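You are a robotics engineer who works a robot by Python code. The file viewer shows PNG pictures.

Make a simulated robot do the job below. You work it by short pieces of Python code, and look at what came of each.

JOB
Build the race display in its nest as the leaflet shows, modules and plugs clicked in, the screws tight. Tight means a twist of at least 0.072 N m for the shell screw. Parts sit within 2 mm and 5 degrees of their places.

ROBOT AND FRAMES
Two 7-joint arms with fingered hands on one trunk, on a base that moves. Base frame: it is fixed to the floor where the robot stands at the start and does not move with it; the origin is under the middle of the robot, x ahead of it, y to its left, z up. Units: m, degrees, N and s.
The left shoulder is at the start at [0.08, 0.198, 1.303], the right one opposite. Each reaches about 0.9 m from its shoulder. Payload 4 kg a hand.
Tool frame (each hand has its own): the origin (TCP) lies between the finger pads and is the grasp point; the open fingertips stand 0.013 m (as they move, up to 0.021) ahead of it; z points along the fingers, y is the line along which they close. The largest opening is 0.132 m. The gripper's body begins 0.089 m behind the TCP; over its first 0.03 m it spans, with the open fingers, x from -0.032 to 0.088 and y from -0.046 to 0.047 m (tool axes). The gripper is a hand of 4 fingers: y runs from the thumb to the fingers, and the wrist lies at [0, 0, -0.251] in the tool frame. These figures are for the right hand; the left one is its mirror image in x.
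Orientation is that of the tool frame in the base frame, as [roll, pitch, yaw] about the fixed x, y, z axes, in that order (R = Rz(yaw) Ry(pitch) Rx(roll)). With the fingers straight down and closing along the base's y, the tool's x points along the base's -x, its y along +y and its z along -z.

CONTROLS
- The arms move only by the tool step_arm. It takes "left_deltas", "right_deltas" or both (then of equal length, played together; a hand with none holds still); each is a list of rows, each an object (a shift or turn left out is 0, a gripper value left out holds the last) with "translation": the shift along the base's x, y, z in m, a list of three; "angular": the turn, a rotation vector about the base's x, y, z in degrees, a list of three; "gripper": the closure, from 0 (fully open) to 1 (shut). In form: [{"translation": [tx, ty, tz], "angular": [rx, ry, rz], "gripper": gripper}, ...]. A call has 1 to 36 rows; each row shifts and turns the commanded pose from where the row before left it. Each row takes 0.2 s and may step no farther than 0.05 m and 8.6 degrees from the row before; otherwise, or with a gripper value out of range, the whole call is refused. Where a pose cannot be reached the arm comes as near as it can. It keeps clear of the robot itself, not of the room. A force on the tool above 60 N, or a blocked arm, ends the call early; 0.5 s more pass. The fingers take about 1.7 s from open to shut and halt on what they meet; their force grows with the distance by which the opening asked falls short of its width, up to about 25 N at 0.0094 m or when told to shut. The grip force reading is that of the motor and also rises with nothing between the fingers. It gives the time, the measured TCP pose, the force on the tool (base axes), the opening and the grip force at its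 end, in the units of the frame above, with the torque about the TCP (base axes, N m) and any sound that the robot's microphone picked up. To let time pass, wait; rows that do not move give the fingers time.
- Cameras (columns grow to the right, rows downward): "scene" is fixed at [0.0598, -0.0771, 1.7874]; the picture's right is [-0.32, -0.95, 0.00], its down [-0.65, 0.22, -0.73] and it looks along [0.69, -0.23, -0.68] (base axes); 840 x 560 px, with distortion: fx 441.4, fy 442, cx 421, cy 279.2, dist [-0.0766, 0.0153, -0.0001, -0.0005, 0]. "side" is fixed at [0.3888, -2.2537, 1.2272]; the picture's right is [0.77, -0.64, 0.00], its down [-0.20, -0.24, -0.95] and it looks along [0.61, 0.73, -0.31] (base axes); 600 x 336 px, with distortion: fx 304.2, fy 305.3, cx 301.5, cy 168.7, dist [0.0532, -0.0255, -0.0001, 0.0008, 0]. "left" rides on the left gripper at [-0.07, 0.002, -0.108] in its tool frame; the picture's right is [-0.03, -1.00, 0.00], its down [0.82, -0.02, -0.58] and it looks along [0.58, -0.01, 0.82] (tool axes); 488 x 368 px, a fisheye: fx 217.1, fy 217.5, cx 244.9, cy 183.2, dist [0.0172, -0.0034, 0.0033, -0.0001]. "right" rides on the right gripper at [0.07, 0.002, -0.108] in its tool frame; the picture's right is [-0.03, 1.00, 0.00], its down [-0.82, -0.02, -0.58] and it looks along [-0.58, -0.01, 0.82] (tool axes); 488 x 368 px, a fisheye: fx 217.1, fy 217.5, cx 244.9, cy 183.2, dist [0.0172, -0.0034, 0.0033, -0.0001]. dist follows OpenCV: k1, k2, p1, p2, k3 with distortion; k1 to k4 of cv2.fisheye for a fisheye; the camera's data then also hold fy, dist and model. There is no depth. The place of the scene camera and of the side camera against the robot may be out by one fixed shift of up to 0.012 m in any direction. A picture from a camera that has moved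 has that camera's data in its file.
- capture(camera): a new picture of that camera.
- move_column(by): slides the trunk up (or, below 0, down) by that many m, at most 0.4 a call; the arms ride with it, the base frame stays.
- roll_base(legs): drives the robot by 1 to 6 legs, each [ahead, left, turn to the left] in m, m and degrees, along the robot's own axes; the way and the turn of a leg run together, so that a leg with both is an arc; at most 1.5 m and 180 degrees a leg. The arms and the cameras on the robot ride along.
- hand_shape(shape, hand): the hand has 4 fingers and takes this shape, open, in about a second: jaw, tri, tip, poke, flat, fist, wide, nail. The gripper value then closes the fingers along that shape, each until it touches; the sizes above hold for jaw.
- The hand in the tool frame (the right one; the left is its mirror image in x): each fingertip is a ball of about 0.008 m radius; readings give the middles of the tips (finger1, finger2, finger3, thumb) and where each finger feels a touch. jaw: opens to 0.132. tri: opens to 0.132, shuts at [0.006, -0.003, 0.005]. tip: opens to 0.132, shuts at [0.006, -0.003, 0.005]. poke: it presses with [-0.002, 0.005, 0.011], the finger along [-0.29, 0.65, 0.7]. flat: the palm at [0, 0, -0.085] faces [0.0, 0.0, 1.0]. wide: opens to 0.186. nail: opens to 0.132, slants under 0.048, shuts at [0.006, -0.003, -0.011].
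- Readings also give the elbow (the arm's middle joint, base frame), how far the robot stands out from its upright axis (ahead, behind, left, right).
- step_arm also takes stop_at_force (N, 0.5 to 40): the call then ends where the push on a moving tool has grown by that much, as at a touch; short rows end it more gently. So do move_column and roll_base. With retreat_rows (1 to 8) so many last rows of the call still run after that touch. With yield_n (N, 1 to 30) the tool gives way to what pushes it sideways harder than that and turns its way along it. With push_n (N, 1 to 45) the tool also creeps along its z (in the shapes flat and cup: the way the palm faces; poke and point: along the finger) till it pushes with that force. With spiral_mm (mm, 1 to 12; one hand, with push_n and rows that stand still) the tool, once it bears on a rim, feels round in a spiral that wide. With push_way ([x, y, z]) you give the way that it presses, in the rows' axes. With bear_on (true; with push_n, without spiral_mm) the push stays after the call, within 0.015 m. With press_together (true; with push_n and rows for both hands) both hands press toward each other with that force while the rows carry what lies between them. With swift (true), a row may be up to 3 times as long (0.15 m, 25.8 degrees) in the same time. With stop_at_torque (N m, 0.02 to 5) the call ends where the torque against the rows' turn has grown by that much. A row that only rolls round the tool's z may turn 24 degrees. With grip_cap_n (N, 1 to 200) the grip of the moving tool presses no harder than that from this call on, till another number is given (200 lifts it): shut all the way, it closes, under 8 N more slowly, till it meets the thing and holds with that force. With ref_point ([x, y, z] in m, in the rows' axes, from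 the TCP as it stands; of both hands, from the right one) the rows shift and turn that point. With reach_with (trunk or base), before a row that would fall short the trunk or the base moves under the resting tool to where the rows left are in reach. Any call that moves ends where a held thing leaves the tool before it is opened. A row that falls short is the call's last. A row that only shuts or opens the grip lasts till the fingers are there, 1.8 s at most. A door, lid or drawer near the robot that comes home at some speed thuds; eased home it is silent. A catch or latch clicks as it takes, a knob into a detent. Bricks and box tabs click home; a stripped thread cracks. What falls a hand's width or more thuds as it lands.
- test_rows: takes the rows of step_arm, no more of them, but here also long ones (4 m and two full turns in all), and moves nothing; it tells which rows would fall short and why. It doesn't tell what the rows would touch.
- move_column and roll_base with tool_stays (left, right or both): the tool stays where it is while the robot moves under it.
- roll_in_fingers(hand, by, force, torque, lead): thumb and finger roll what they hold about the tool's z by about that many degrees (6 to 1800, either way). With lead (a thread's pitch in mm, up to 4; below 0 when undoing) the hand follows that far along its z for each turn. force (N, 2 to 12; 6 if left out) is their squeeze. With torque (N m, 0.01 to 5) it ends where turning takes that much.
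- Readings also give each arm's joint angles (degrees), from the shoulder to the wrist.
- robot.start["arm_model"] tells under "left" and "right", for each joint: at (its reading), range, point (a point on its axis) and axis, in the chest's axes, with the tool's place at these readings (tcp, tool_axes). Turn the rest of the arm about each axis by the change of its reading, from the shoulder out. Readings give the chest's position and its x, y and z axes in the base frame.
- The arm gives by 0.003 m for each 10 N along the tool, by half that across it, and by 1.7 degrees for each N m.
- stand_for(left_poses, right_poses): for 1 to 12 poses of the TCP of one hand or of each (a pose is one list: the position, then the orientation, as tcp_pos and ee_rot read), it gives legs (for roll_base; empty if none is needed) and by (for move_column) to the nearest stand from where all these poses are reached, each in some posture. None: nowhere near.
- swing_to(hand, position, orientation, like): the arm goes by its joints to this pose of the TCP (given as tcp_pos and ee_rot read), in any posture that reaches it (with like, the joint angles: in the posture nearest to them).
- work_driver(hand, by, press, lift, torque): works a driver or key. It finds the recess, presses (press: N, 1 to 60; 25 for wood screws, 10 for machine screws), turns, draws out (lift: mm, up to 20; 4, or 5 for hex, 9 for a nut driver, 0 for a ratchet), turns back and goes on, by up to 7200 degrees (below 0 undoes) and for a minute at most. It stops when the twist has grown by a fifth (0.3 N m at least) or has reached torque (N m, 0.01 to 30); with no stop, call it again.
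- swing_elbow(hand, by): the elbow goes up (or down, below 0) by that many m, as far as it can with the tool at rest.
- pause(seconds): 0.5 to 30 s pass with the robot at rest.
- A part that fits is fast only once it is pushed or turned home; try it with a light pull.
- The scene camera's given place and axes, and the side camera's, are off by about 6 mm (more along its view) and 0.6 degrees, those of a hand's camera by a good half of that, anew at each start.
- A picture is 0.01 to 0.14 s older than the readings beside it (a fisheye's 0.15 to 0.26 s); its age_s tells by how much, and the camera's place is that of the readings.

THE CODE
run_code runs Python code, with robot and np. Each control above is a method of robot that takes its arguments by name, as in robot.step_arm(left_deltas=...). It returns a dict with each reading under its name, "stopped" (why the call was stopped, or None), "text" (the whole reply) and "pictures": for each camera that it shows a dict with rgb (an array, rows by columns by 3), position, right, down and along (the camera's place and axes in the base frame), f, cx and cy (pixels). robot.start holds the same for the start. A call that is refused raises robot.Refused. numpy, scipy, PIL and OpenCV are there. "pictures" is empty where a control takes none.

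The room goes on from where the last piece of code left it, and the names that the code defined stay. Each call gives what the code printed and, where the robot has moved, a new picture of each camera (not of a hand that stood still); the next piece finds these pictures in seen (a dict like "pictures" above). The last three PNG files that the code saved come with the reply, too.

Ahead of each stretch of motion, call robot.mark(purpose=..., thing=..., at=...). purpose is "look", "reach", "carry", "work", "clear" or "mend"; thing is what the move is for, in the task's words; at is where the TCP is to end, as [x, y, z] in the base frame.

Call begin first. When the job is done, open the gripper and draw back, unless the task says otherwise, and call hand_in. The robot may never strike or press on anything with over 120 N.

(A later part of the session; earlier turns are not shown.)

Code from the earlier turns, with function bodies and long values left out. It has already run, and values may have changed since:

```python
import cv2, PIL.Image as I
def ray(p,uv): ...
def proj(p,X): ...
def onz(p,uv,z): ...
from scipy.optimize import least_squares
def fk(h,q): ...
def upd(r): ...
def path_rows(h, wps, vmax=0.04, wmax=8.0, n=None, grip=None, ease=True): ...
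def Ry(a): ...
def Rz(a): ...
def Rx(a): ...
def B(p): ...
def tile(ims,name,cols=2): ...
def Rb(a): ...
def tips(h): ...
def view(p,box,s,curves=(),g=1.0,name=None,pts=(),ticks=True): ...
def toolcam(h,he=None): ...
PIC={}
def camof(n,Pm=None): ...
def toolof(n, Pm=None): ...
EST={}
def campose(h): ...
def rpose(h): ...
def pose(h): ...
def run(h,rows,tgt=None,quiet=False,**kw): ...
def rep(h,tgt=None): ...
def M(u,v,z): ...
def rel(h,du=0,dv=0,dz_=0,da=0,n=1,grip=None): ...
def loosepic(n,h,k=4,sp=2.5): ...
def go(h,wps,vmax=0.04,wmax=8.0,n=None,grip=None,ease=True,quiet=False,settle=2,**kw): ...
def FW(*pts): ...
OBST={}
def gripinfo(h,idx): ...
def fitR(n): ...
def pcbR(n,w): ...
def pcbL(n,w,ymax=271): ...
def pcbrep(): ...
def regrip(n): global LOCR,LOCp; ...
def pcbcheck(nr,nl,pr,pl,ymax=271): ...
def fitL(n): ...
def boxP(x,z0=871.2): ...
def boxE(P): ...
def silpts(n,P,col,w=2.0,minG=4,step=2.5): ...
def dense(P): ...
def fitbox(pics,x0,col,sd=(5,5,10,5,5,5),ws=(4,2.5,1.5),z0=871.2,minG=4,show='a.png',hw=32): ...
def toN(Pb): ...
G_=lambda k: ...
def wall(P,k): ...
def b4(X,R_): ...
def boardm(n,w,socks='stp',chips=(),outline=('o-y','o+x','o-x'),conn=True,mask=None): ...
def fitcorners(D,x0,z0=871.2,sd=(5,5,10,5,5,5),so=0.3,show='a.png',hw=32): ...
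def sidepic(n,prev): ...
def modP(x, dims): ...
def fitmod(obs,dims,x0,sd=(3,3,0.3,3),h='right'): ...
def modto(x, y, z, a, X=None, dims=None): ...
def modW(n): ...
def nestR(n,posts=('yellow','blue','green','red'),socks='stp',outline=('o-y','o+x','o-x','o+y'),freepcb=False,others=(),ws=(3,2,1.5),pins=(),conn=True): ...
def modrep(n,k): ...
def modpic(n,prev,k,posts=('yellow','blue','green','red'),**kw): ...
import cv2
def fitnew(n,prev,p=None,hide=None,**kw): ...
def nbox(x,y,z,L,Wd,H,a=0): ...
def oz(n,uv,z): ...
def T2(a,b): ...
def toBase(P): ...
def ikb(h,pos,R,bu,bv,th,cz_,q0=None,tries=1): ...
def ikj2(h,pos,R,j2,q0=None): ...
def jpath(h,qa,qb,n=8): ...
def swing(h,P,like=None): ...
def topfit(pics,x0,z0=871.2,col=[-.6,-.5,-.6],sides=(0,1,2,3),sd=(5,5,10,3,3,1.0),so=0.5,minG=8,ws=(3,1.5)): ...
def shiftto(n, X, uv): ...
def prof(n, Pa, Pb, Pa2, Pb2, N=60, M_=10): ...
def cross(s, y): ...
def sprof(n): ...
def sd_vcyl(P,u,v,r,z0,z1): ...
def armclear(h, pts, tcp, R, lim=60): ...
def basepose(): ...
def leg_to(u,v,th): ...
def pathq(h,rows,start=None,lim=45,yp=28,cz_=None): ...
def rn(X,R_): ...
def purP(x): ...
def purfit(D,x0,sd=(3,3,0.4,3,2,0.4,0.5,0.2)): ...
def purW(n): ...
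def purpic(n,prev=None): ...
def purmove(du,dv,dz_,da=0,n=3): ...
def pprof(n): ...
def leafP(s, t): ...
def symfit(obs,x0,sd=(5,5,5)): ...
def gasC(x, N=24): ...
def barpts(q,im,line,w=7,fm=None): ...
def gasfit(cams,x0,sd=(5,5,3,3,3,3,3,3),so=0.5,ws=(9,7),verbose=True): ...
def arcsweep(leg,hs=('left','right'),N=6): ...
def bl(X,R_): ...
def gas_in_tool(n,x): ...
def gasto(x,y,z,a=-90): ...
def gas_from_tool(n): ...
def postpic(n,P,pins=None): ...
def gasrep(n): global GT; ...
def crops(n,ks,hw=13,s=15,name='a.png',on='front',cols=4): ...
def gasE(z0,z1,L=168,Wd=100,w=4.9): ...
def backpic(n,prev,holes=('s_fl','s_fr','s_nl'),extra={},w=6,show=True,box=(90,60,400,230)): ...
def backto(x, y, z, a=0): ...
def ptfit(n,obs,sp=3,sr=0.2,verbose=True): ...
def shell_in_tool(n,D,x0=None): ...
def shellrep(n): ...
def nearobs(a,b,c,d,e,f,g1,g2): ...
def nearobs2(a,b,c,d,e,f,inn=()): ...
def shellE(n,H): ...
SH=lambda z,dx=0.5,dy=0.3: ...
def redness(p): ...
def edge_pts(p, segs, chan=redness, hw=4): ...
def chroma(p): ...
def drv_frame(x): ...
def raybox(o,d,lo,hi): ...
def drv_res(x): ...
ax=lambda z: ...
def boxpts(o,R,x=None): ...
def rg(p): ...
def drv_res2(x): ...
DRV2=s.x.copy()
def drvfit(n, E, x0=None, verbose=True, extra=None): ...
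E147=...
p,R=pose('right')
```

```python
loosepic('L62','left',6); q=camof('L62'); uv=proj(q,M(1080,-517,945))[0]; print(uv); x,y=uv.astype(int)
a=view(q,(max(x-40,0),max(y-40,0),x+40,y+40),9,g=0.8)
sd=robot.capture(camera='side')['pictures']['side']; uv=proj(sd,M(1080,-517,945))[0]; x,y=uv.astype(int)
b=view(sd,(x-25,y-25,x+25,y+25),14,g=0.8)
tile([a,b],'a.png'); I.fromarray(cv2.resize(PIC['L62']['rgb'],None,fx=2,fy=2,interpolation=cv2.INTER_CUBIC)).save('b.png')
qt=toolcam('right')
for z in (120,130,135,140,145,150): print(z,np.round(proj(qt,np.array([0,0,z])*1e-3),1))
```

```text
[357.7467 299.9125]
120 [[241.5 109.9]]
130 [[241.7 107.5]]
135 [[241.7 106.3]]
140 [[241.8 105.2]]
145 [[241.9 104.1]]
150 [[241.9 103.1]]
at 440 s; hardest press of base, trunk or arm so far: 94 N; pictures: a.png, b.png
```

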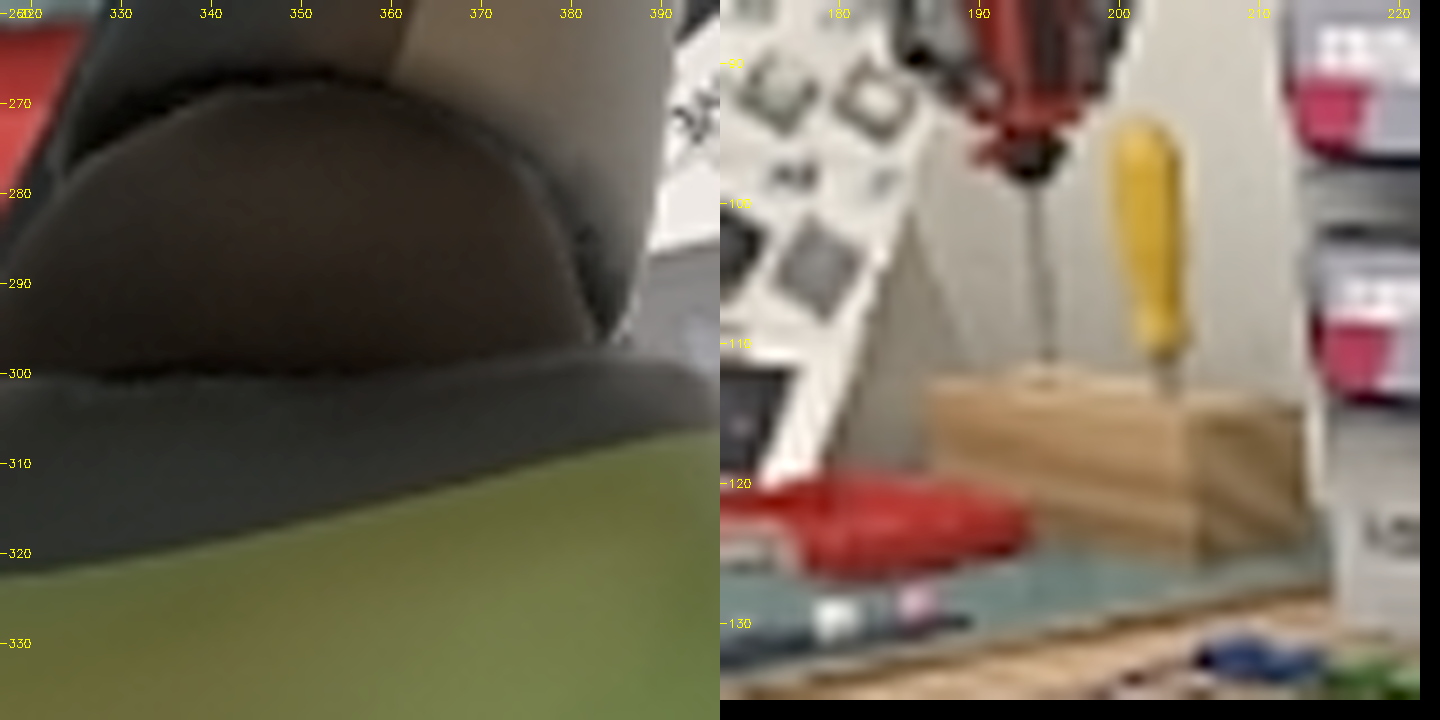

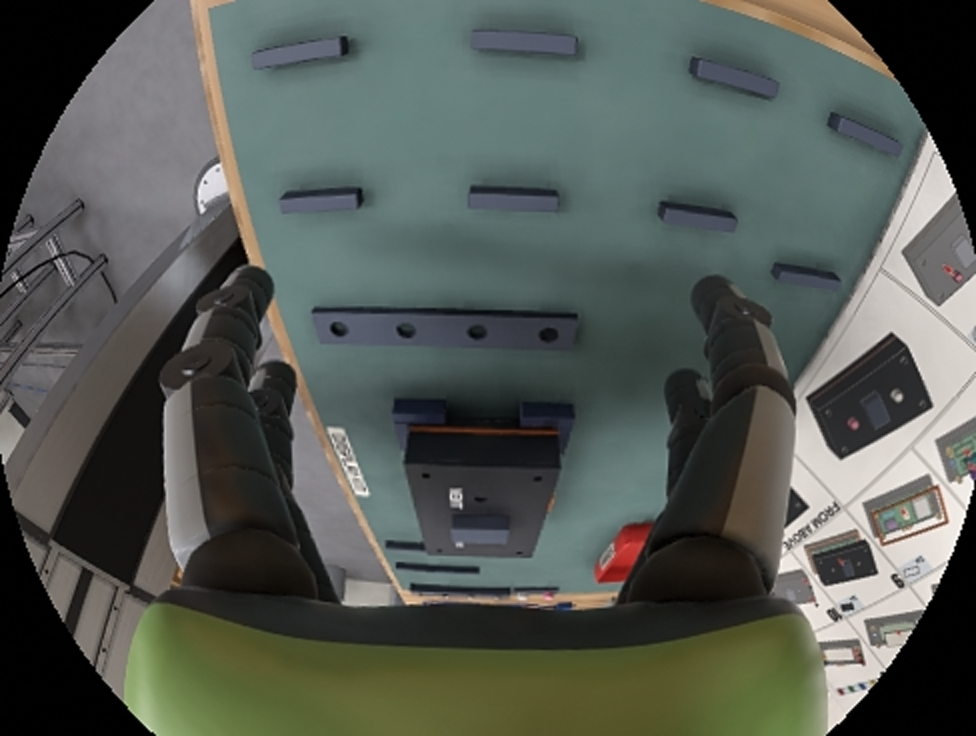

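```python
cand=[]
for n,p in PIC.items():
    q=camof(n); X=M(735,-672,885); d=np.linalg.norm(q['position']-X); uv=proj(q,X)[0]
    if d<0.36 and 20<uv[0]<468 and 5<uv[1]<290: cand.append((n,int(d*1000),np.round(uv).astype(int).tolist(),np.round(B(q['position'])*1000).astype(int).tolist()))
print(cand)
ims=[]
for n in ('R125','R126'):
    q=camof(n); uv=proj(q,np.array([M(u,-672,885) for u in (660,890)])); print(n,uv)
    x0,y0=np.maximum(uv.min(0)-25,0).astype(int); x1,y1=(uv.max(0)+25).astype(int)
    ims.append(view(q,(x0,y0,min(x1,488),min(y1,368)),5,g=0.7))
tile(ims,'a.png')
```

```text
[('R3', 347, [158, 33], [771, -549, 1208]), ('R4', 271, [379, 12], [886, -674, 1110]), ('R125', 118, [194, 29], [709, -664, 1000]), ('R126', 113, [194, 27], [710, -663, 995])]
R125 [[340.9069  47.6203]
 [  5.8179  66.6079]]
R126 [[346.731   47.2799]
 [  1.9717  66.7362]]
at 440 s; hardest press of base, trunk or arm so far: 94 N; pictures: none, as the robot has not moved
```

```python
a=view(camof('R125'),(20,0,350,90),4,g=0.7); b=view(camof('R126'),(20,0,350,90),4,g=0.7)
tile([a,b],'a.png',1)
cand=[]
for n,p in PIC.items():
    q=camof(n)
    for u in (675,795):
        X=M(u,-672,885); d=np.linalg.norm(q['position']-X); uv=proj(q,X)[0]
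        if d<0.3 and 10<uv[0]<478 and 3<uv[1]<290 and np.hypot(uv[0]-245,uv[1]-183)<238: cand.append((n,u,int(d*1000),np.round(uv).astype(int).tolist(),np.round(B(q['position'])*1000).astype(int).tolist()))
for c in cand: print(c)
```

```text
('R4', 795, 242, [331, 22], [886, -674, 1110])
('R5', 795, 213, [431, 38], [944, -698, 1035])
('R109', 795, 263, [15, 150], [768, -442, 1011])
('R125', 675, 120, [314, 41], [709, -664, 1000])
('R125', 795, 143, [94, 40], [709, -664, 1000])
('R126', 675, 116, [319, 40], [710, -663, 995])
('R126', 795, 139, [90, 38], [710, -663, 995])
at 440 s; hardest press of base, trunk or arm so far: 94 N; pictures: a.png
```

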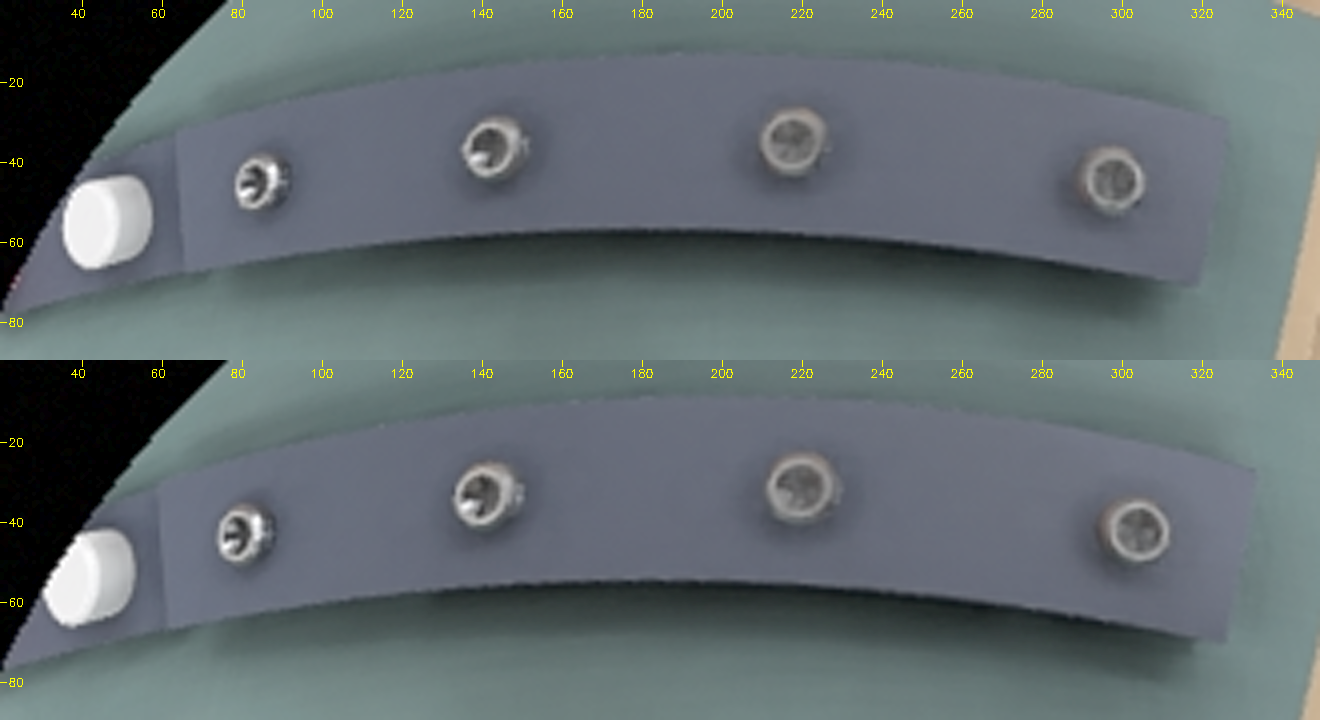

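```python
S126=[(78.7,43.2),(140.3,33.1),(219.5,31.4),(303.9,42.0)]; S125=[(83.3,45.0),(141.8,36.3),(217.4,34.9),(297.7,44.7)]
for z in (885,890,895,900): print(z,[oz('R126',s_,z)[:2].tolist() for s_ in S126])
ims=[]
for n in ('R3','R4','R109','R149'):
    q=camof(n); uv=proj(q,M(790,-669,890))[0]; x,y=uv.astype(int); x0=int(np.clip(x-30,0,428)); y0=int(np.clip(y-25,0,318))
    ims.append(view(q,(x0,y0,x0+60,y0+50),10,[np.array([onz(camof('R126'),np.array([s_]),z*1e-3)[0] for s_ in S126]) for z in (885,890,895,900)],g=0.7))
tile(ims,'a.png',2)
```

```text
885 [[803.8, -670.7], [763.1, -670.4], [722.9, -669.8], [682.5, -669.4]]
890 [[799.6, -670.4], [760.7, -670.0], [722.3, -669.5], [683.8, -669.1]]
895 [[795.3, -670.0], [758.3, -669.7], [721.7, -669.2], [685.0, -668.8]]
900 [[791.1, -669.6], [755.9, -669.3], [721.1, -668.8], [686.3, -668.5]]
at 440 s; hardest press of base, trunk or arm so far: 94 N; pictures: a.png
```

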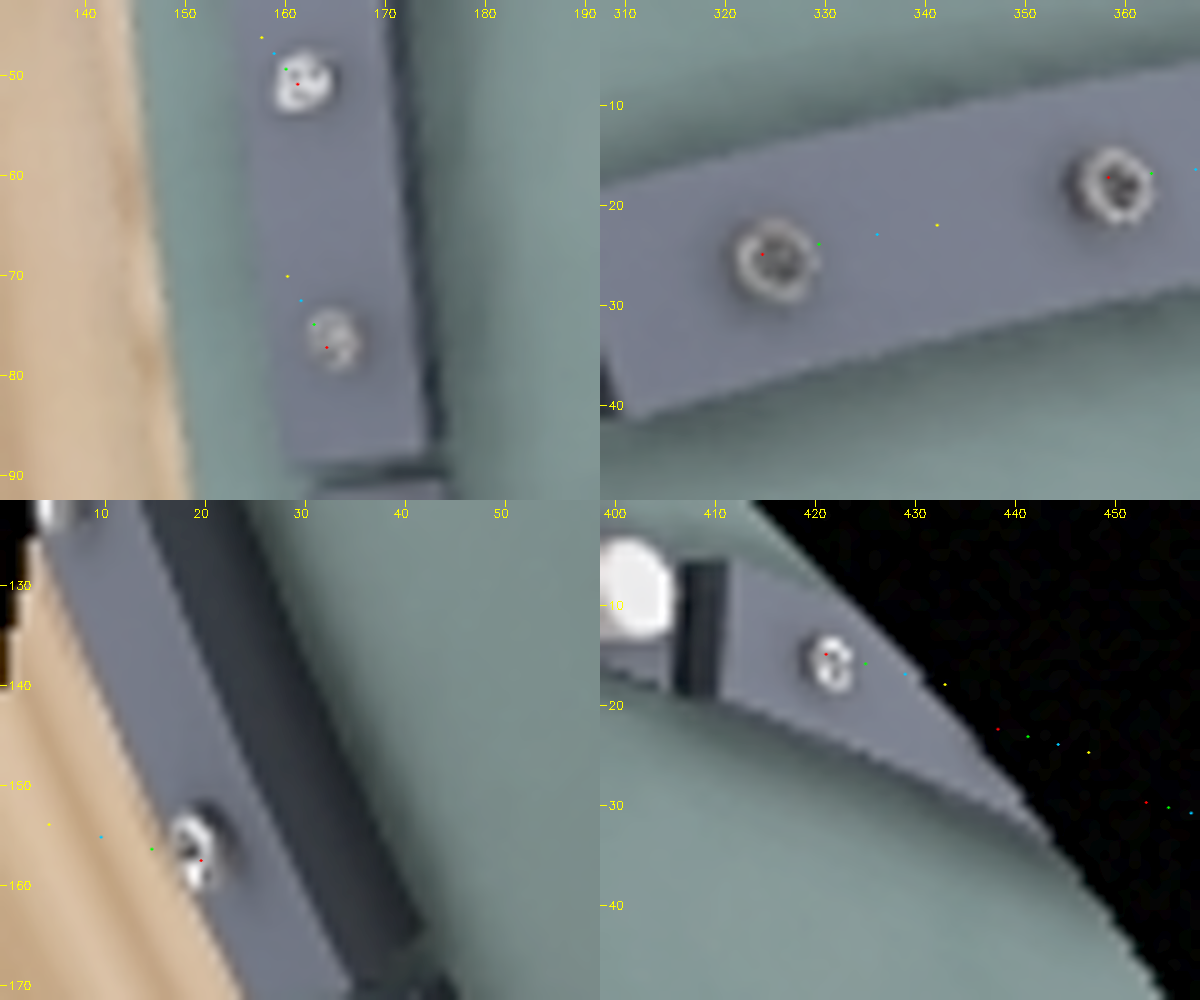

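```python
SCR=[(803.0,-670.6),(762.7,-670.3),(722.8,-669.8),(682.7,-669.4)]; ZS=886
HOL={(sx,sy):B(FW(sx*36.4+0.5,sy*70.4+0.3,35.4))*1000 for sx in(-1,1) for sy in(-1,1)}; print(HOL)
for st in ((257,-352,-10),(262,-375,-8),(250,-370,0),(270,-375,-12),(285,-375,-16)):
    print('stand',st,'shoulder',np.round(np.array(st[:2])+(Rz(st[2])@[78,-197,0])[:2]))
    q=[9.2,10,53.7,40.4,125,141,-50]
    for P in ((803,-670,1025),(683,-669,1025),(683,-669,1065),(740,-376,1075),(740,-235,1075),(813,-235,1080)):
        q,e,_=ikb('right',M(*P),Rb(270),st[0]+6,st[1],st[2],1412,q0=q,tries=1); print('  ',P,q,e)
```

```text
{(-1, -1): array([[ 740.0259, -375.4981,  916.9574]]), (-1, 1): array([[ 741.2997, -234.7039,  916.9574]]), (1, -1): array([[ 812.8229, -376.1567,  916.9574]]), (1, 1): array([[ 814.0968, -235.3625,  916.9574]])}
stand (257, -352, -10) shoulder [ 300. -560.]
   (803, -670, 1025) [2, 13, 55, 39, 129, 137, -64] 0.0
   (683, -669, 1025) [6, -22, 78, 56, 120, 148, -76] 0.0
   (683, -669, 1065) [6, -23, 88, 50, 115, 154, -81] 0.0
   (740, -376, 1075) [-33, 1, 77, 33, 122, 146, -36] 0.0
   (740, -235, 1075) [-47, 25, 54, 29, 127, 139, -16] 0.0
   (813, -235, 1080) [-43, 49, 27, 27, 133, 130, -14] 0.0
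stand (262, -375, -8) shoulder [ 312. -581.]
   (803, -670, 1025) [2, 8, 59, 41, 127, 139, -63] 0.0
   (683, -669, 1025) [5, -26, 79, 60, 119, 149, -74] 0.0
   (683, -669, 1065) [5, -28, 90, 53, 114, 155, -80] 0.0
   (740, -376, 1075) [-34, 1, 77, 34, 121, 146, -33] 0.0
   (740, -235, 1075) [-47, 26, 53, 29, 127, 139, -14] 0.0
   (813, -235, 1080) [-43, 50, 26, 27, 134, 129, -12] 0.0
stand (250, -370, 0) shoulder [ 328. -567.]
   (803, -670, 1025) [12, 4, 64, 41, 127, 139, -66] 0.0
   (683, -669, 1025) [16, -30, 80, 62, 118, 150, -78] 0.0
   (683, -669, 1065) [16, -32, 92, 56, 113, 156, -83] 0.0
   (740, -376, 1075) [-25, -6, 81, 38, 119, 150, -36] 0.0
   (740, -235, 1075) [-39, 18, 63, 27, 127, 139, -14] 0.0
   (813, -235, 1080) [-35, 40, 38, 27, 131, 133, -14] 0.0
stand (270, -375, -12) shoulder [ 305. -584.]
   (803, -670, 1025) [-2, 10, 57, 40, 127, 138, -63] 0.0
   (683, -669, 1025) [1, -25, 79, 59, 119, 148, -73] 0.0
   (683, -669, 1065) [1, -26, 89, 52, 114, 155, -79] 0.0
   (740, -376, 1075) [-38, 3, 76, 32, 122, 145, -32] 0.0
   (740, -235, 1075) [-51, 28, 51, 28, 128, 137, -13] 0.0
   (813, -235, 1080) [-47, 53, 22, 27, 135, 128, -11] 0.0
stand (285, -375, -16) shoulder [ 306. -586.]
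   (803, -670, 1025) [-6, 10, 57, 41, 127, 138, -62] 0.0
   (683, -669, 1025) [-3, -25, 79, 59, 119, 149, -73] 0.0
   (683, -669, 1065) [-3, -27, 90, 52, 114, 155, -79] 0.0
   (740, -376, 1075) [-42, 3, 76, 32, 122, 145, -32] 0.0
   (740, -235, 1075) [-55, 29, 51, 27, 129, 137, -12] 0.0
   (813, -235, 1080) [-51, 54, 21, 27, 135, 127, -10] 0.0
at 440 s; hardest press of base, trunk or arm so far: 94 N; pictures: none, as the robot has not moved
```

```python
STAND=(283,-358,-13)
pl,Rl=pose('left'); q=None
for f in (0,0.5,1):
    st=np.array(basepose())*(1-f)+np.array(STAND)*f
    q,e,pts=ikb('left',pl,Rl,st[0]+6,st[1],st[2],1412,q0=q); print(f,q,e,pts[3])
q=[9.2,10,53.7,40.4,125,141,-50]
for P in ((803,-670,1025),(683,-669,1025),(683,-669,1065),(740,-376,1075),(740,-235,1075),(813,-235,1080)):
    q,e,_=ikb('right',M(*P),Rb(242),STAND[0]+6,STAND[1],STAND[2],1412,q0=q,tries=1); print('  ',P,q,e)
u0,v0,t0=basepose()
pre=np.array([u0,v0,0])+Rz(t0-STAND[2])@(np.array([SCR[0][0],SCR[0][1],0])-[STAND[0],STAND[1],0]); print(pre)
p,R=pose('right')
wps=[(p+[0,0,0.016],None),(M(1050,-500,1104),None),(M(pre[0],pre[1],1075),Rb(270))]
rows=path_rows('right',wps,vmax=0.025); print(len(rows),robot.test_rows(right_deltas=rows)['text'][:200]); pathq('right',rows)
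print(OBST.keys())
```

```text
0 [6, -9, 59, 54, 137, 139, -71] 0.0 [ 494 -143 1167]
0.5 [20, -15, 64, 56, 137, 139, -71] 0.0 [ 494 -142 1167]
1 [35, -19, 67, 56, 137, 139, -72] 0.0 [ 496 -148 1168]
   (803, -670, 1025) [-1, 8, 59, 41, 127, 139, -37] 0.0
   (683, -669, 1025) [3, -26, 79, 60, 119, 149, -48] 0.0
   (683, -669, 1065) [3, -28, 90, 53, 114, 155, -54] 0.0
   (740, -376, 1075) [-37, -2, 79, 35, 120, 148, -7] 0.0
   (740, -235, 1075) [-51, 22, 58, 28, 127, 139, 13] 0.0
   (813, -235, 1080) [-47, 45, 32, 27, 132, 131, 14] 0.0
[ 952.276 -429.846    0.   ]
8 every row is in reach
right fingertips at the last pose, as now bent (base frame): [[1.013, -0.174, 1.07], [1.004, -0.139, 1.07], [1.053, -0.125, 1.07], [1.063, -0.161, 1.07]]
   0 [1080, -517, 1095] [10, 47, 32, 27, 131, 134, -44] 0.0
   3 [1021, -479, 1095] [6, 26, 58, 26, 126, 141, -45] 0.0
   6 [962, -437, 1078] [0, 9, 73, 27, 124, 142, -40] 0.0
   7 [952, -430, 1075] [-2, 7, 74, 29, 123, 143, -40] 0.0
arm {} hand {'rdrv': (-16.1, 0, 0)}
dict_keys(['back', 'holder', 'tray', 'rails', 'board', 'conn', 'walls', 'teal', 'silver', 'block', 'ydrv', 'rdrv', 'rack', 'wall', 'leaf', 'purple'])
at 440 s; hardest press of base, trunk or arm so far: 94 N; pictures: scene, side
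```

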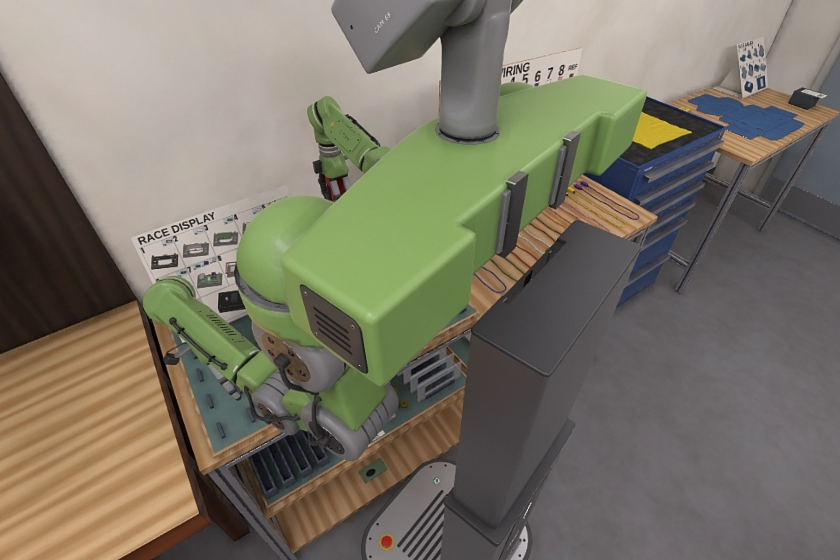

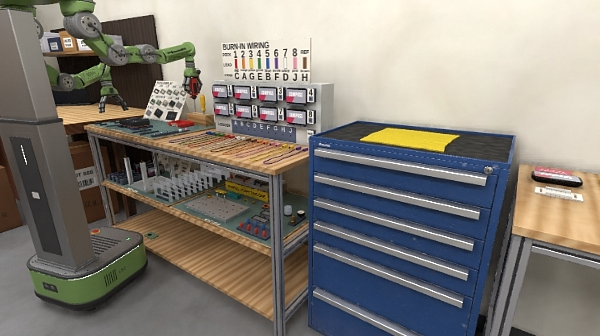

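```python
np.set_printoptions(linewidth=200)
for h,q in (('right',[10,-45,85,70,118,150,0]),('right',[0,-40,85,70,118,150,0]),('right',[-5,-25,85,70,118,150,0]),('left',[35,-19,67,56,137,139,-72]),('left',[6,-9,59,54,137,139,-71]),('right',[3,-28,90,53,114,155,-54]),('right',[30,-15,70,56,120,149,0])):
    print(h,q,np.round(fk(h,np.array(q,float))[2][:5]*1000).astype(int).tolist())
```

```text
right [10, -45, 85, 70, 118, 150, 0] [[76, -197, 100], [77, -197, 0], [-40, -177, -119], [94, -200, -224], [196, -218, -224]]
right [0, -40, 85, 70, 118, 150, 0] [[76, -197, 100], [77, -197, 0], [-31, -197, -129], [113, -197, -221], [217, -197, -213]]
right [-5, -25, 85, 70, 118, 150, 0] [[76, -197, 100], [77, -197, 0], [6, -204, -152], [169, -189, -204], [267, -181, -169]]
left [35, -19, 67, 56, 137, 139, -72] [[76, 198, 100], [77, 198, 0], [32, 166, -159], [154, 252, -244], [239, 311, -255]]
left [6, -9, 59, 54, 137, 139, -71] [[76, 198, 100], [77, 198, 0], [51, 195, -166], [202, 211, -246], [305, 222, -257]]
right [3, -28, 90, 53, 114, 155, -54] [[76, -197, 100], [77, -197, 0], [-2, -193, -148], [163, -202, -195], [267, -207, -186]]
right [30, -15, 70, 56, 120, 149, 0] [[76, -197, 100], [77, -197, 0], [39, -176, -162], [177, -255, -228], [267, -307, -227]]
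at 440 s; hardest press of base, trunk or arm so far: 94 N; pictures: none, as the robot has not moved
```

```python
robot.mark(purpose='carry',thing='electric screwdriver to the first screw',at=M(*SCR[0],1075).tolist())
r=go('right',wps,vmax=0.025,settle=0)
leg=leg_to(*STAND); print(leg); arcsweep(leg,('right',))
```

```text
t=442.3 right cam [ 951.2 -430.  1076.1] [-90.04  -0.12   0.28] | read [ 951.  -428.4 1075. ] [-90.1  -0.2   0.3] | aim [ 952.3 -429.8 1075. ] [-90.   0.  -0.]
   F [-0.7  0.1 -2.6] T [-0.01, -0.02, 0.01] open 0.0377 grip 25.1 q [-1.8, 6.3, 73.2, 32.9, 121.0, 146.3, -41.9]
   > right_touch: [[0.018, 0.0209, 0.0048], [-0.0167, 0.0204, 0.005], [-0.0163, -0.021, 0.0056], [0.0191, -0.0214, 0.0046]]
   > hardest press of base, trunk or arm so far: 94 N
[-0.06320087306801841, 0.042598583404353525, -28.1]
right [([346.0, -399.0], [951.0, -430.0, 1076.0]), ([334.0, -394.0], [935.0, -475.0, 1076.0]), ([323.0, -389.0], [915.0, -518.0, 1076.0]), ([312.0, -382.0], [891.0, -559.0, 1076.0]), ([302.0, -375.0], [865.0, -599.0, 1076.0]), ([292.0, -367.0], [835.0, -636.0, 1076.0]), ([283.0, -358.0], [802.0, -670.0, 1076.0])]
at 442 s; hardest press of base, trunk or arm so far: 94 N; pictures: scene, right, side
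```

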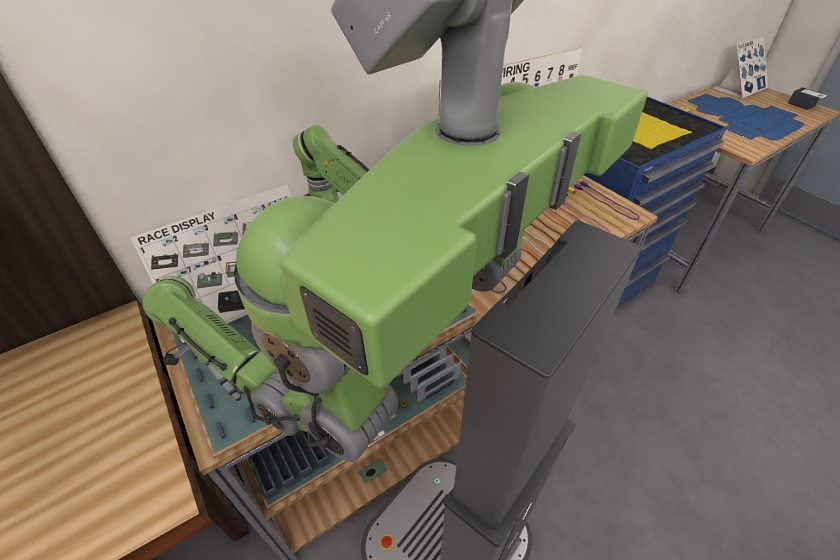

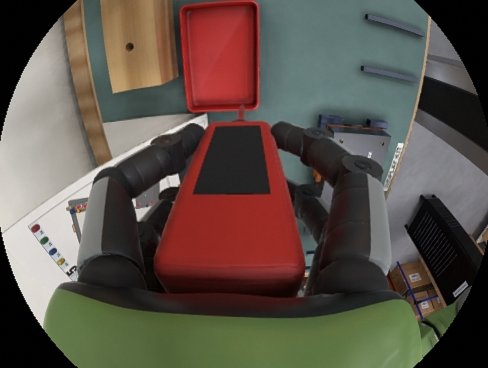

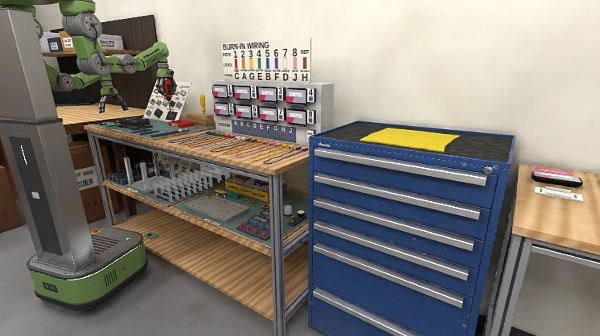

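```python
loosepic('R150','right',6); loosepic('L63','left',6)
p,R=pose('right'); q=camof('L63'); uv=proj(q,p+R@[0,0,0.137])[0]; print(uv); x,y=uv.astype(int)
tile([view(q,(x-30,y-30,x+30,min(y+30,368)),10,g=0.8),view(camof('R150'),(222,85,262,130),14,g=0.8)],'a.png')
r=upd(robot.roll_base(legs=[leg],tool_stays='left')); print(r['stopped'],basepose())
for h in ('left','right'): EST[h]=campose(h); rep(h)
```

```text
[323.1506 293.5382]
None (np.float64(284.9836961273201), np.float64(-358.6454697073578), -12.4)
t=447.5 left cam [772.5 -72.5 963.1] [-90.02 -10.25  -0.32] | read [772.1 -73.2 961.6] [-90.  -10.2  -0.3]
   F [-0.2 -0.1 -1.6] T [0.02, -0.02, -0.01] open 0.1312 grip 0.0 q [36.0, -14.5, 55.9, 67.9, 129.0, 149.3, -81.0]
   > right_touch: [[0.0178, 0.0209, 0.0053], [-0.0172, 0.0218, 0.0052], [-0.0174, -0.021, 0.0043], [0.0178, -0.0205, 0.0039]]
   > hardest press of base, trunk or arm so far: 94 N
t=447.5 right cam [ 803.5 -665.1 1077.1] [-117.79   -0.15    0.3 ] | read [ 803.8 -662.6 1075.7] [-117.8   -0.2    0.3]
   F [-0.4 -0.2 -3.2] T [-0.02, -0.01, 0.01] open 0.0375 grip 25.2 q [-1.7, 6.4, 73.1, 32.8, 121.0, 146.2, -41.9]
   > right_touch: [[0.0178, 0.0209, 0.0053], [-0.0172, 0.0218, 0.0052], [-0.0174, -0.021, 0.0043], [0.0178, -0.0205, 0.0039]]
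   > hardest press of base, trunk or arm so far: 94 N
at 447 s; hardest press of base, trunk or arm so far: 94 N; pictures: scene, right, left, side, a.png
```

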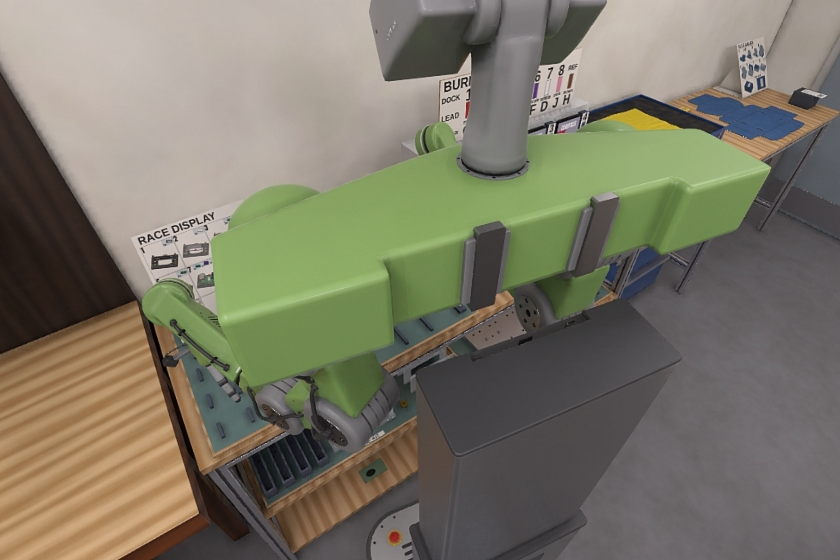

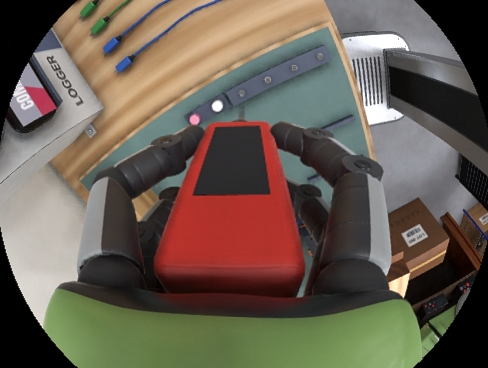

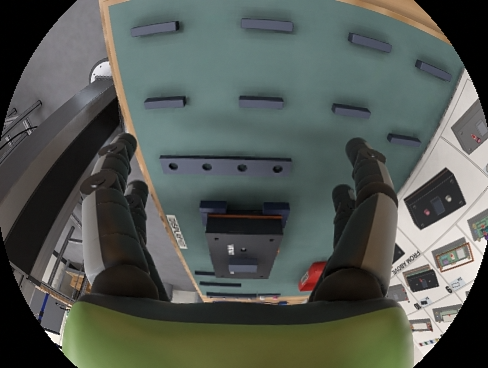

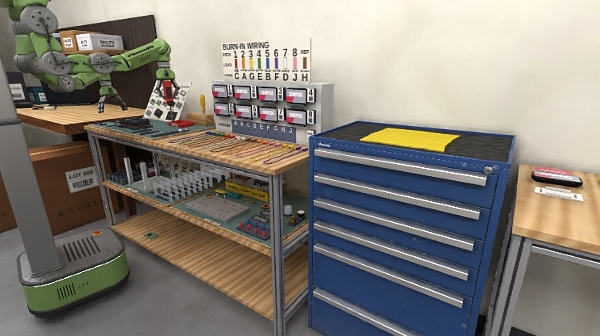

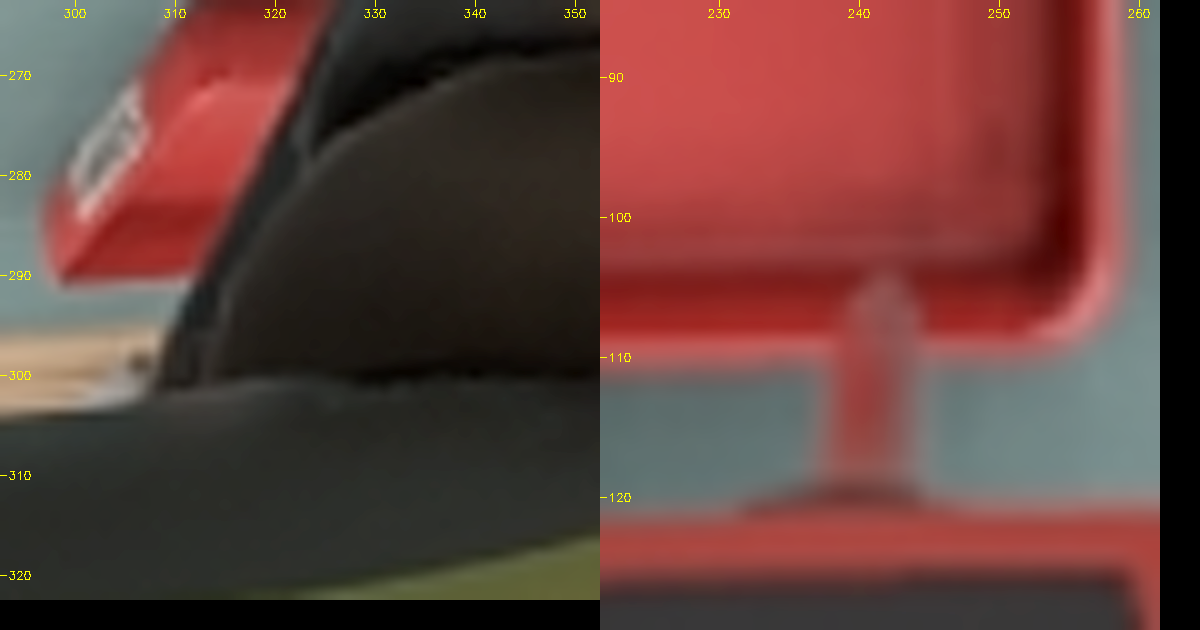

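```python
loosepic('R151','right',10); q=camof('R151')
SX=np.array([M(*s_,ZS) for s_ in SCR]); print(np.round(proj(q,SX),1))
a=view(q,(226,84,258,126),20,[SX],g=0.9); b=view(q,(255,45,335,100),9,[SX],g=0.8)
tile([a,b],'a.png')
```

```text
[[241.4  92.7]
 [267.5  79.3]
 [293.9  67. ]
 [319.9  55.8]]
at 447 s; hardest press of base, trunk or arm so far: 94 N; pictures: a.png
```

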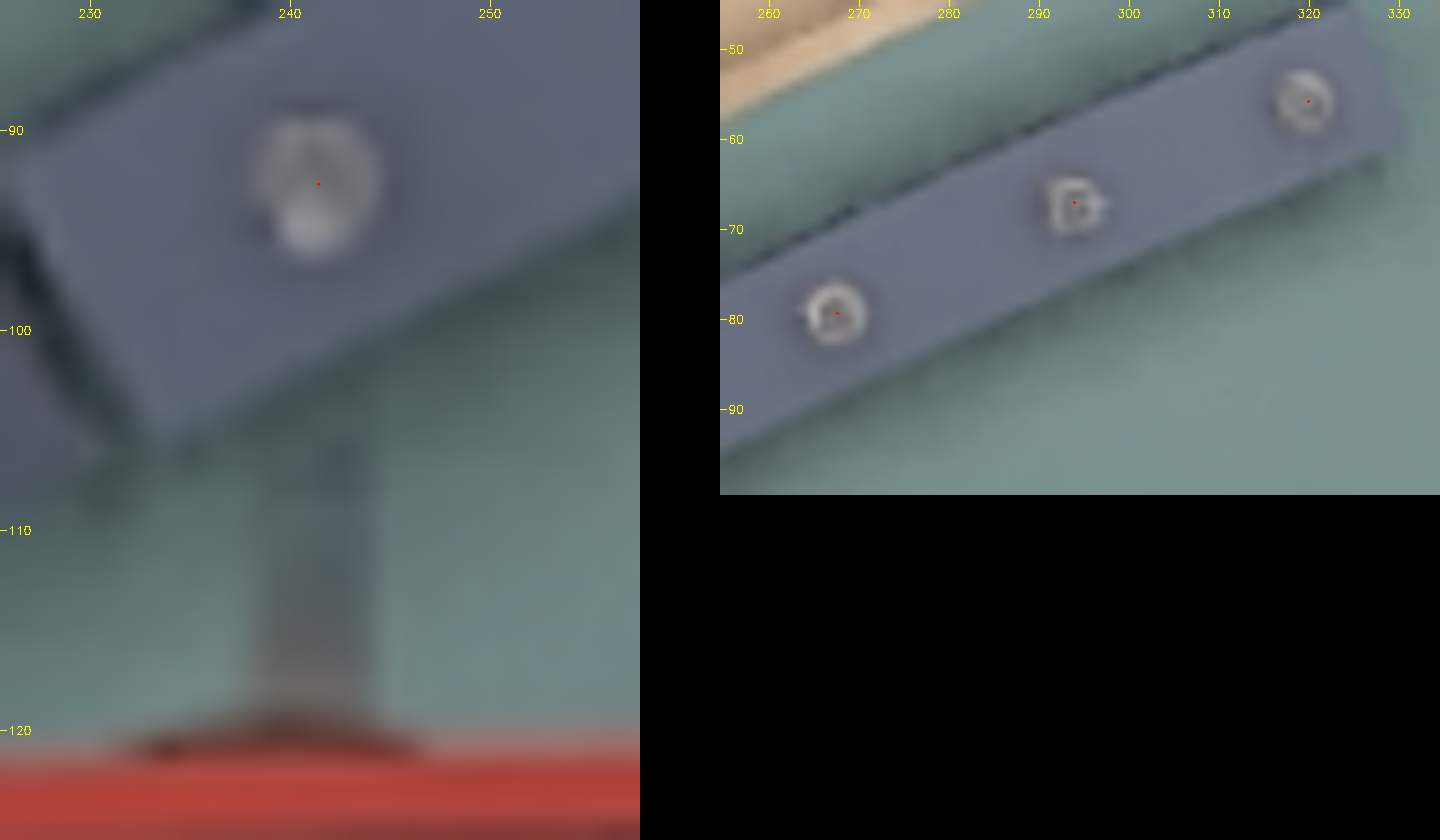

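```python
TIP=np.array([0.8,0.0,138.0])*1e-3
RD=Rb(242.2)
def tipw(P=None):
    p,R=P or pose('right'); return B(p+R@TIP)*1000
def tcp_for(u,v,z,R=None):
    R=RD if R is None else R; return M(u,v,z)-R@TIP
tg=tcp_for(*SCR[0],ZS+7.5)
robot.mark(purpose='reach',thing='first screw',at=tg.tolist())
r=go('right',[(tg,RD)],vmax=0.015)
print('tip',np.round(tipw(),1),'read',np.round(tipw(rpose('right')),1))
def lookscrew(n,X,name='a.png',k=8):
    loosepic(n,'right',k); q=camof(n); p,R=toolof(n); t=p+R@TIP
    print(n,'target px',np.round(proj(q,X),1).tolist(),'tip px',np.round(proj(q,t),1))
    a=view(q,(224,84,260,124),20,[np.array(X).reshape(-1,3),t[None]],g=0.9); b=view(q,(170,50,330,130),5,[np.array(X).reshape(-1,3)],g=0.8)
    tile([a,b],name)
lookscrew('R152',SX)
```

```text
t=450.1 right cam [ 804.6 -670.9 1031.4] [-117.88   -0.2     0.39] | read [ 804.1 -670.6 1030.5] [-117.8   -0.2    0.3] | aim [ 803.4 -669.9 1031.5] [-117.8   -0.     0. ]
   F [-0.4 -0.1 -3.3] T [0.01, 0.0, -0.02] open 0.0374 grip 25.2 q [-1.1, 5.8, 64.7, 38.2, 126.7, 138.9, -36.9]
   > left_mean force: [0.15, -0.03, 0.15]
   > right_mean force: [0.09, -0.06, -3.21]
   > right_touch: [[0.0184, 0.0212, 0.0052], [-0.0169, 0.0207, 0.005], [-0.0176, -0.0206, 0.0049], [0.0174, -0.0209, 0.0042]]
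   > hardest press of base, trunk or arm so far: 94 N
tip [ 804.8 -672.5  893.4] read [ 804.1 -672.1  892.5]
R152 target px [[244.0, 104.0], [274.3, 88.7], [304.8, 74.6], [334.6, 62.0]] tip px [[241.8 105. ]]
at 450 s; hardest press of base, trunk or arm so far: 94 N; pictures: scene, right, side, a.png
```

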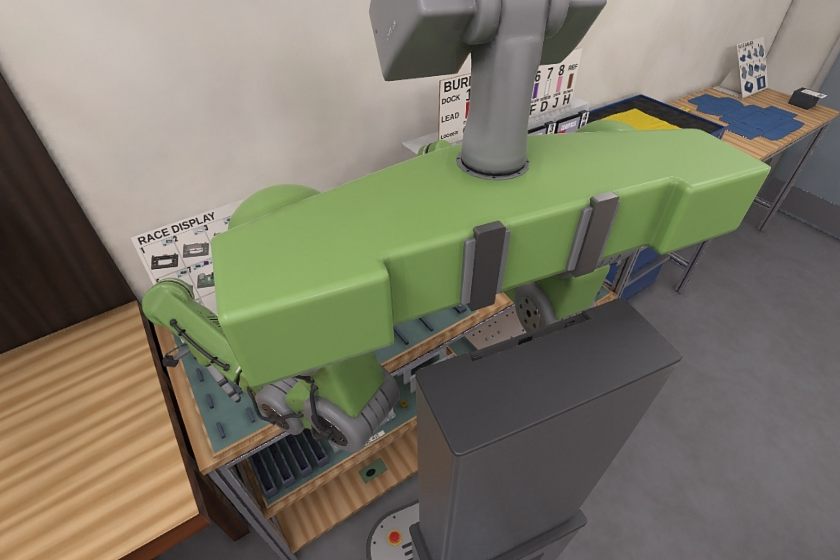

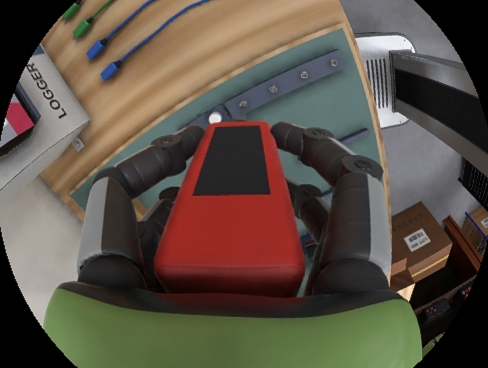

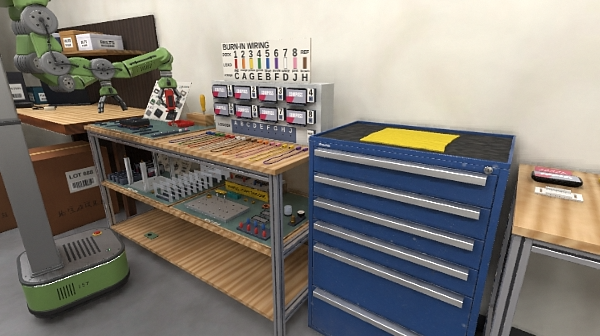

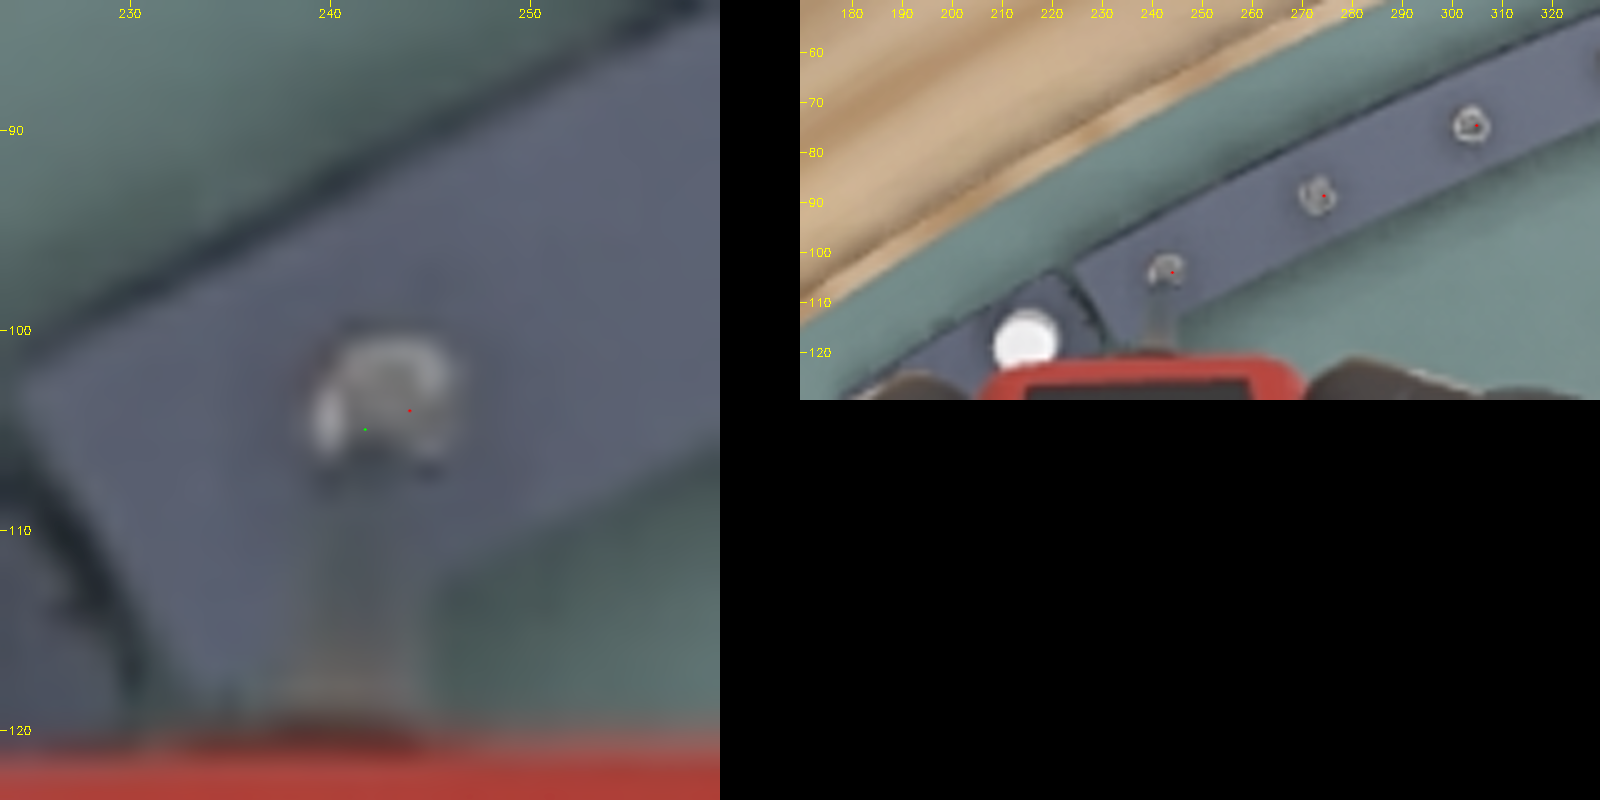

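```python
robot.mark(purpose='work',thing='first screw, taken up on the magnetic bit',at=tcp_for(*SCR[0],ZS+18).tolist())
r=upd(robot.work_driver(hand='right',by=360,press=5,lift=20))
print(r['text']); EST['right']=campose('right'); rep('right'); print('tip',np.round(tipw(),1))
lookscrew('R153',SX)
```

```text
time: 543.7
left_tcp_pos: [0.7623, 0.1425, 0.9616]
left_ee_rot: [179.7, -10.2, -74.0]
left_contact_force: [-0.3, -0.4, 0.0]
left_wrist_torque: [-0.01, 0.02, 0.01]
left_opening: 0.1312
left_grip_force: 0.1
left_shape: jaw
left_fingertips: [[-0.0187, 0.0736, 0.0051], [0.0178, 0.0741, 0.0062], [0.017, -0.0744, 0.0055], [-0.0182, -0.074, 0.0044]]
left_joint angles: [36.0, -14.5, 55.9, 67.9, 129.0, 149.3, -81.0]
left_elbow: [0.5147, -0.0045, 1.146]
right_tcp_pos: [0.9632, -0.4266, 1.0191]
right_ee_rot: [177.7, 1.3, -145.3]
right_contact_force: [0.4, 0.1, -3.1]
right_wrist_torque: [-0.04, -0.08, 0.02]
right_opening: 0.0374
right_grip_force: 24.8
right_shape: jaw
right_fingertips: [[0.0178, 0.0262, 0.0048], [-0.0182, 0.0239, 0.0045], [-0.0179, -0.0258, 0.0046], [0.0174, -0.0248, 0.0045]]
right_touch: [[0.018, 0.0212, 0.0051], [-0.0156, 0.0208, 0.0056], [-0.0168, -0.0213, 0.0033], [0.0181, -0.021, 0.0039]]
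right_joint angles: [1.0, 10.4, 52.2, 48.2, 126.2, 143.7, 2.0]
right_elbow: [0.6629, -0.4541, 1.198]
trunk travel left (down, up): [-0.818, 0.022]
robot x, y, heading: [0.3728, -0.2662, 3.6]
stands out: [0.638, 0.275, 0.502, 0.275]
chest position: [0.3784, -0.2669, 1.408]
chest axes: [[0.9982, 0.0596, -0.0026], [-0.0596, 0.9982, -0.0004], [0.0026, 0.0005, 1.0]]
hardest press of base, trunk or arm so far: 94 N
stops so far: 5
turned: 0.0
stopped: the bit has found no recess
t=543.7 right cam [ 806.3 -676.7 1020.5] [-161.36    1.35   -2.33] | read [ 808.3 -675.6 1019.1] [-161.3    1.3   -2.3]
   F [ 0.4 -0.  -3.1] T [-0.04, -0.08, 0.02] open 0.0374 grip 24.8 q [1.0, 10.4, 52.2, 48.2, 126.2, 143.7, 2.0]
   > right_touch: [[0.018, 0.0212, 0.0051], [-0.0156, 0.0208, 0.0056], [-0.0168, -0.0213, 0.0033], [0.0181, -0.021, 0.0039]]
   > hardest press of base, trunk or arm so far: 94 N
   > turned: 0.0
   > stopped: the bit has found no recess
tip [ 806.8 -670.6  882.6]
R153 target px [[242.8, 102.7], [254.0, 69.5], [266.1, 35.5], [278.6, 2.0]] tip px [[241.8 105. ]]
at 544 s; hardest press of base, trunk or arm so far: 94 N; pictures: scene, right, side, a.png
```

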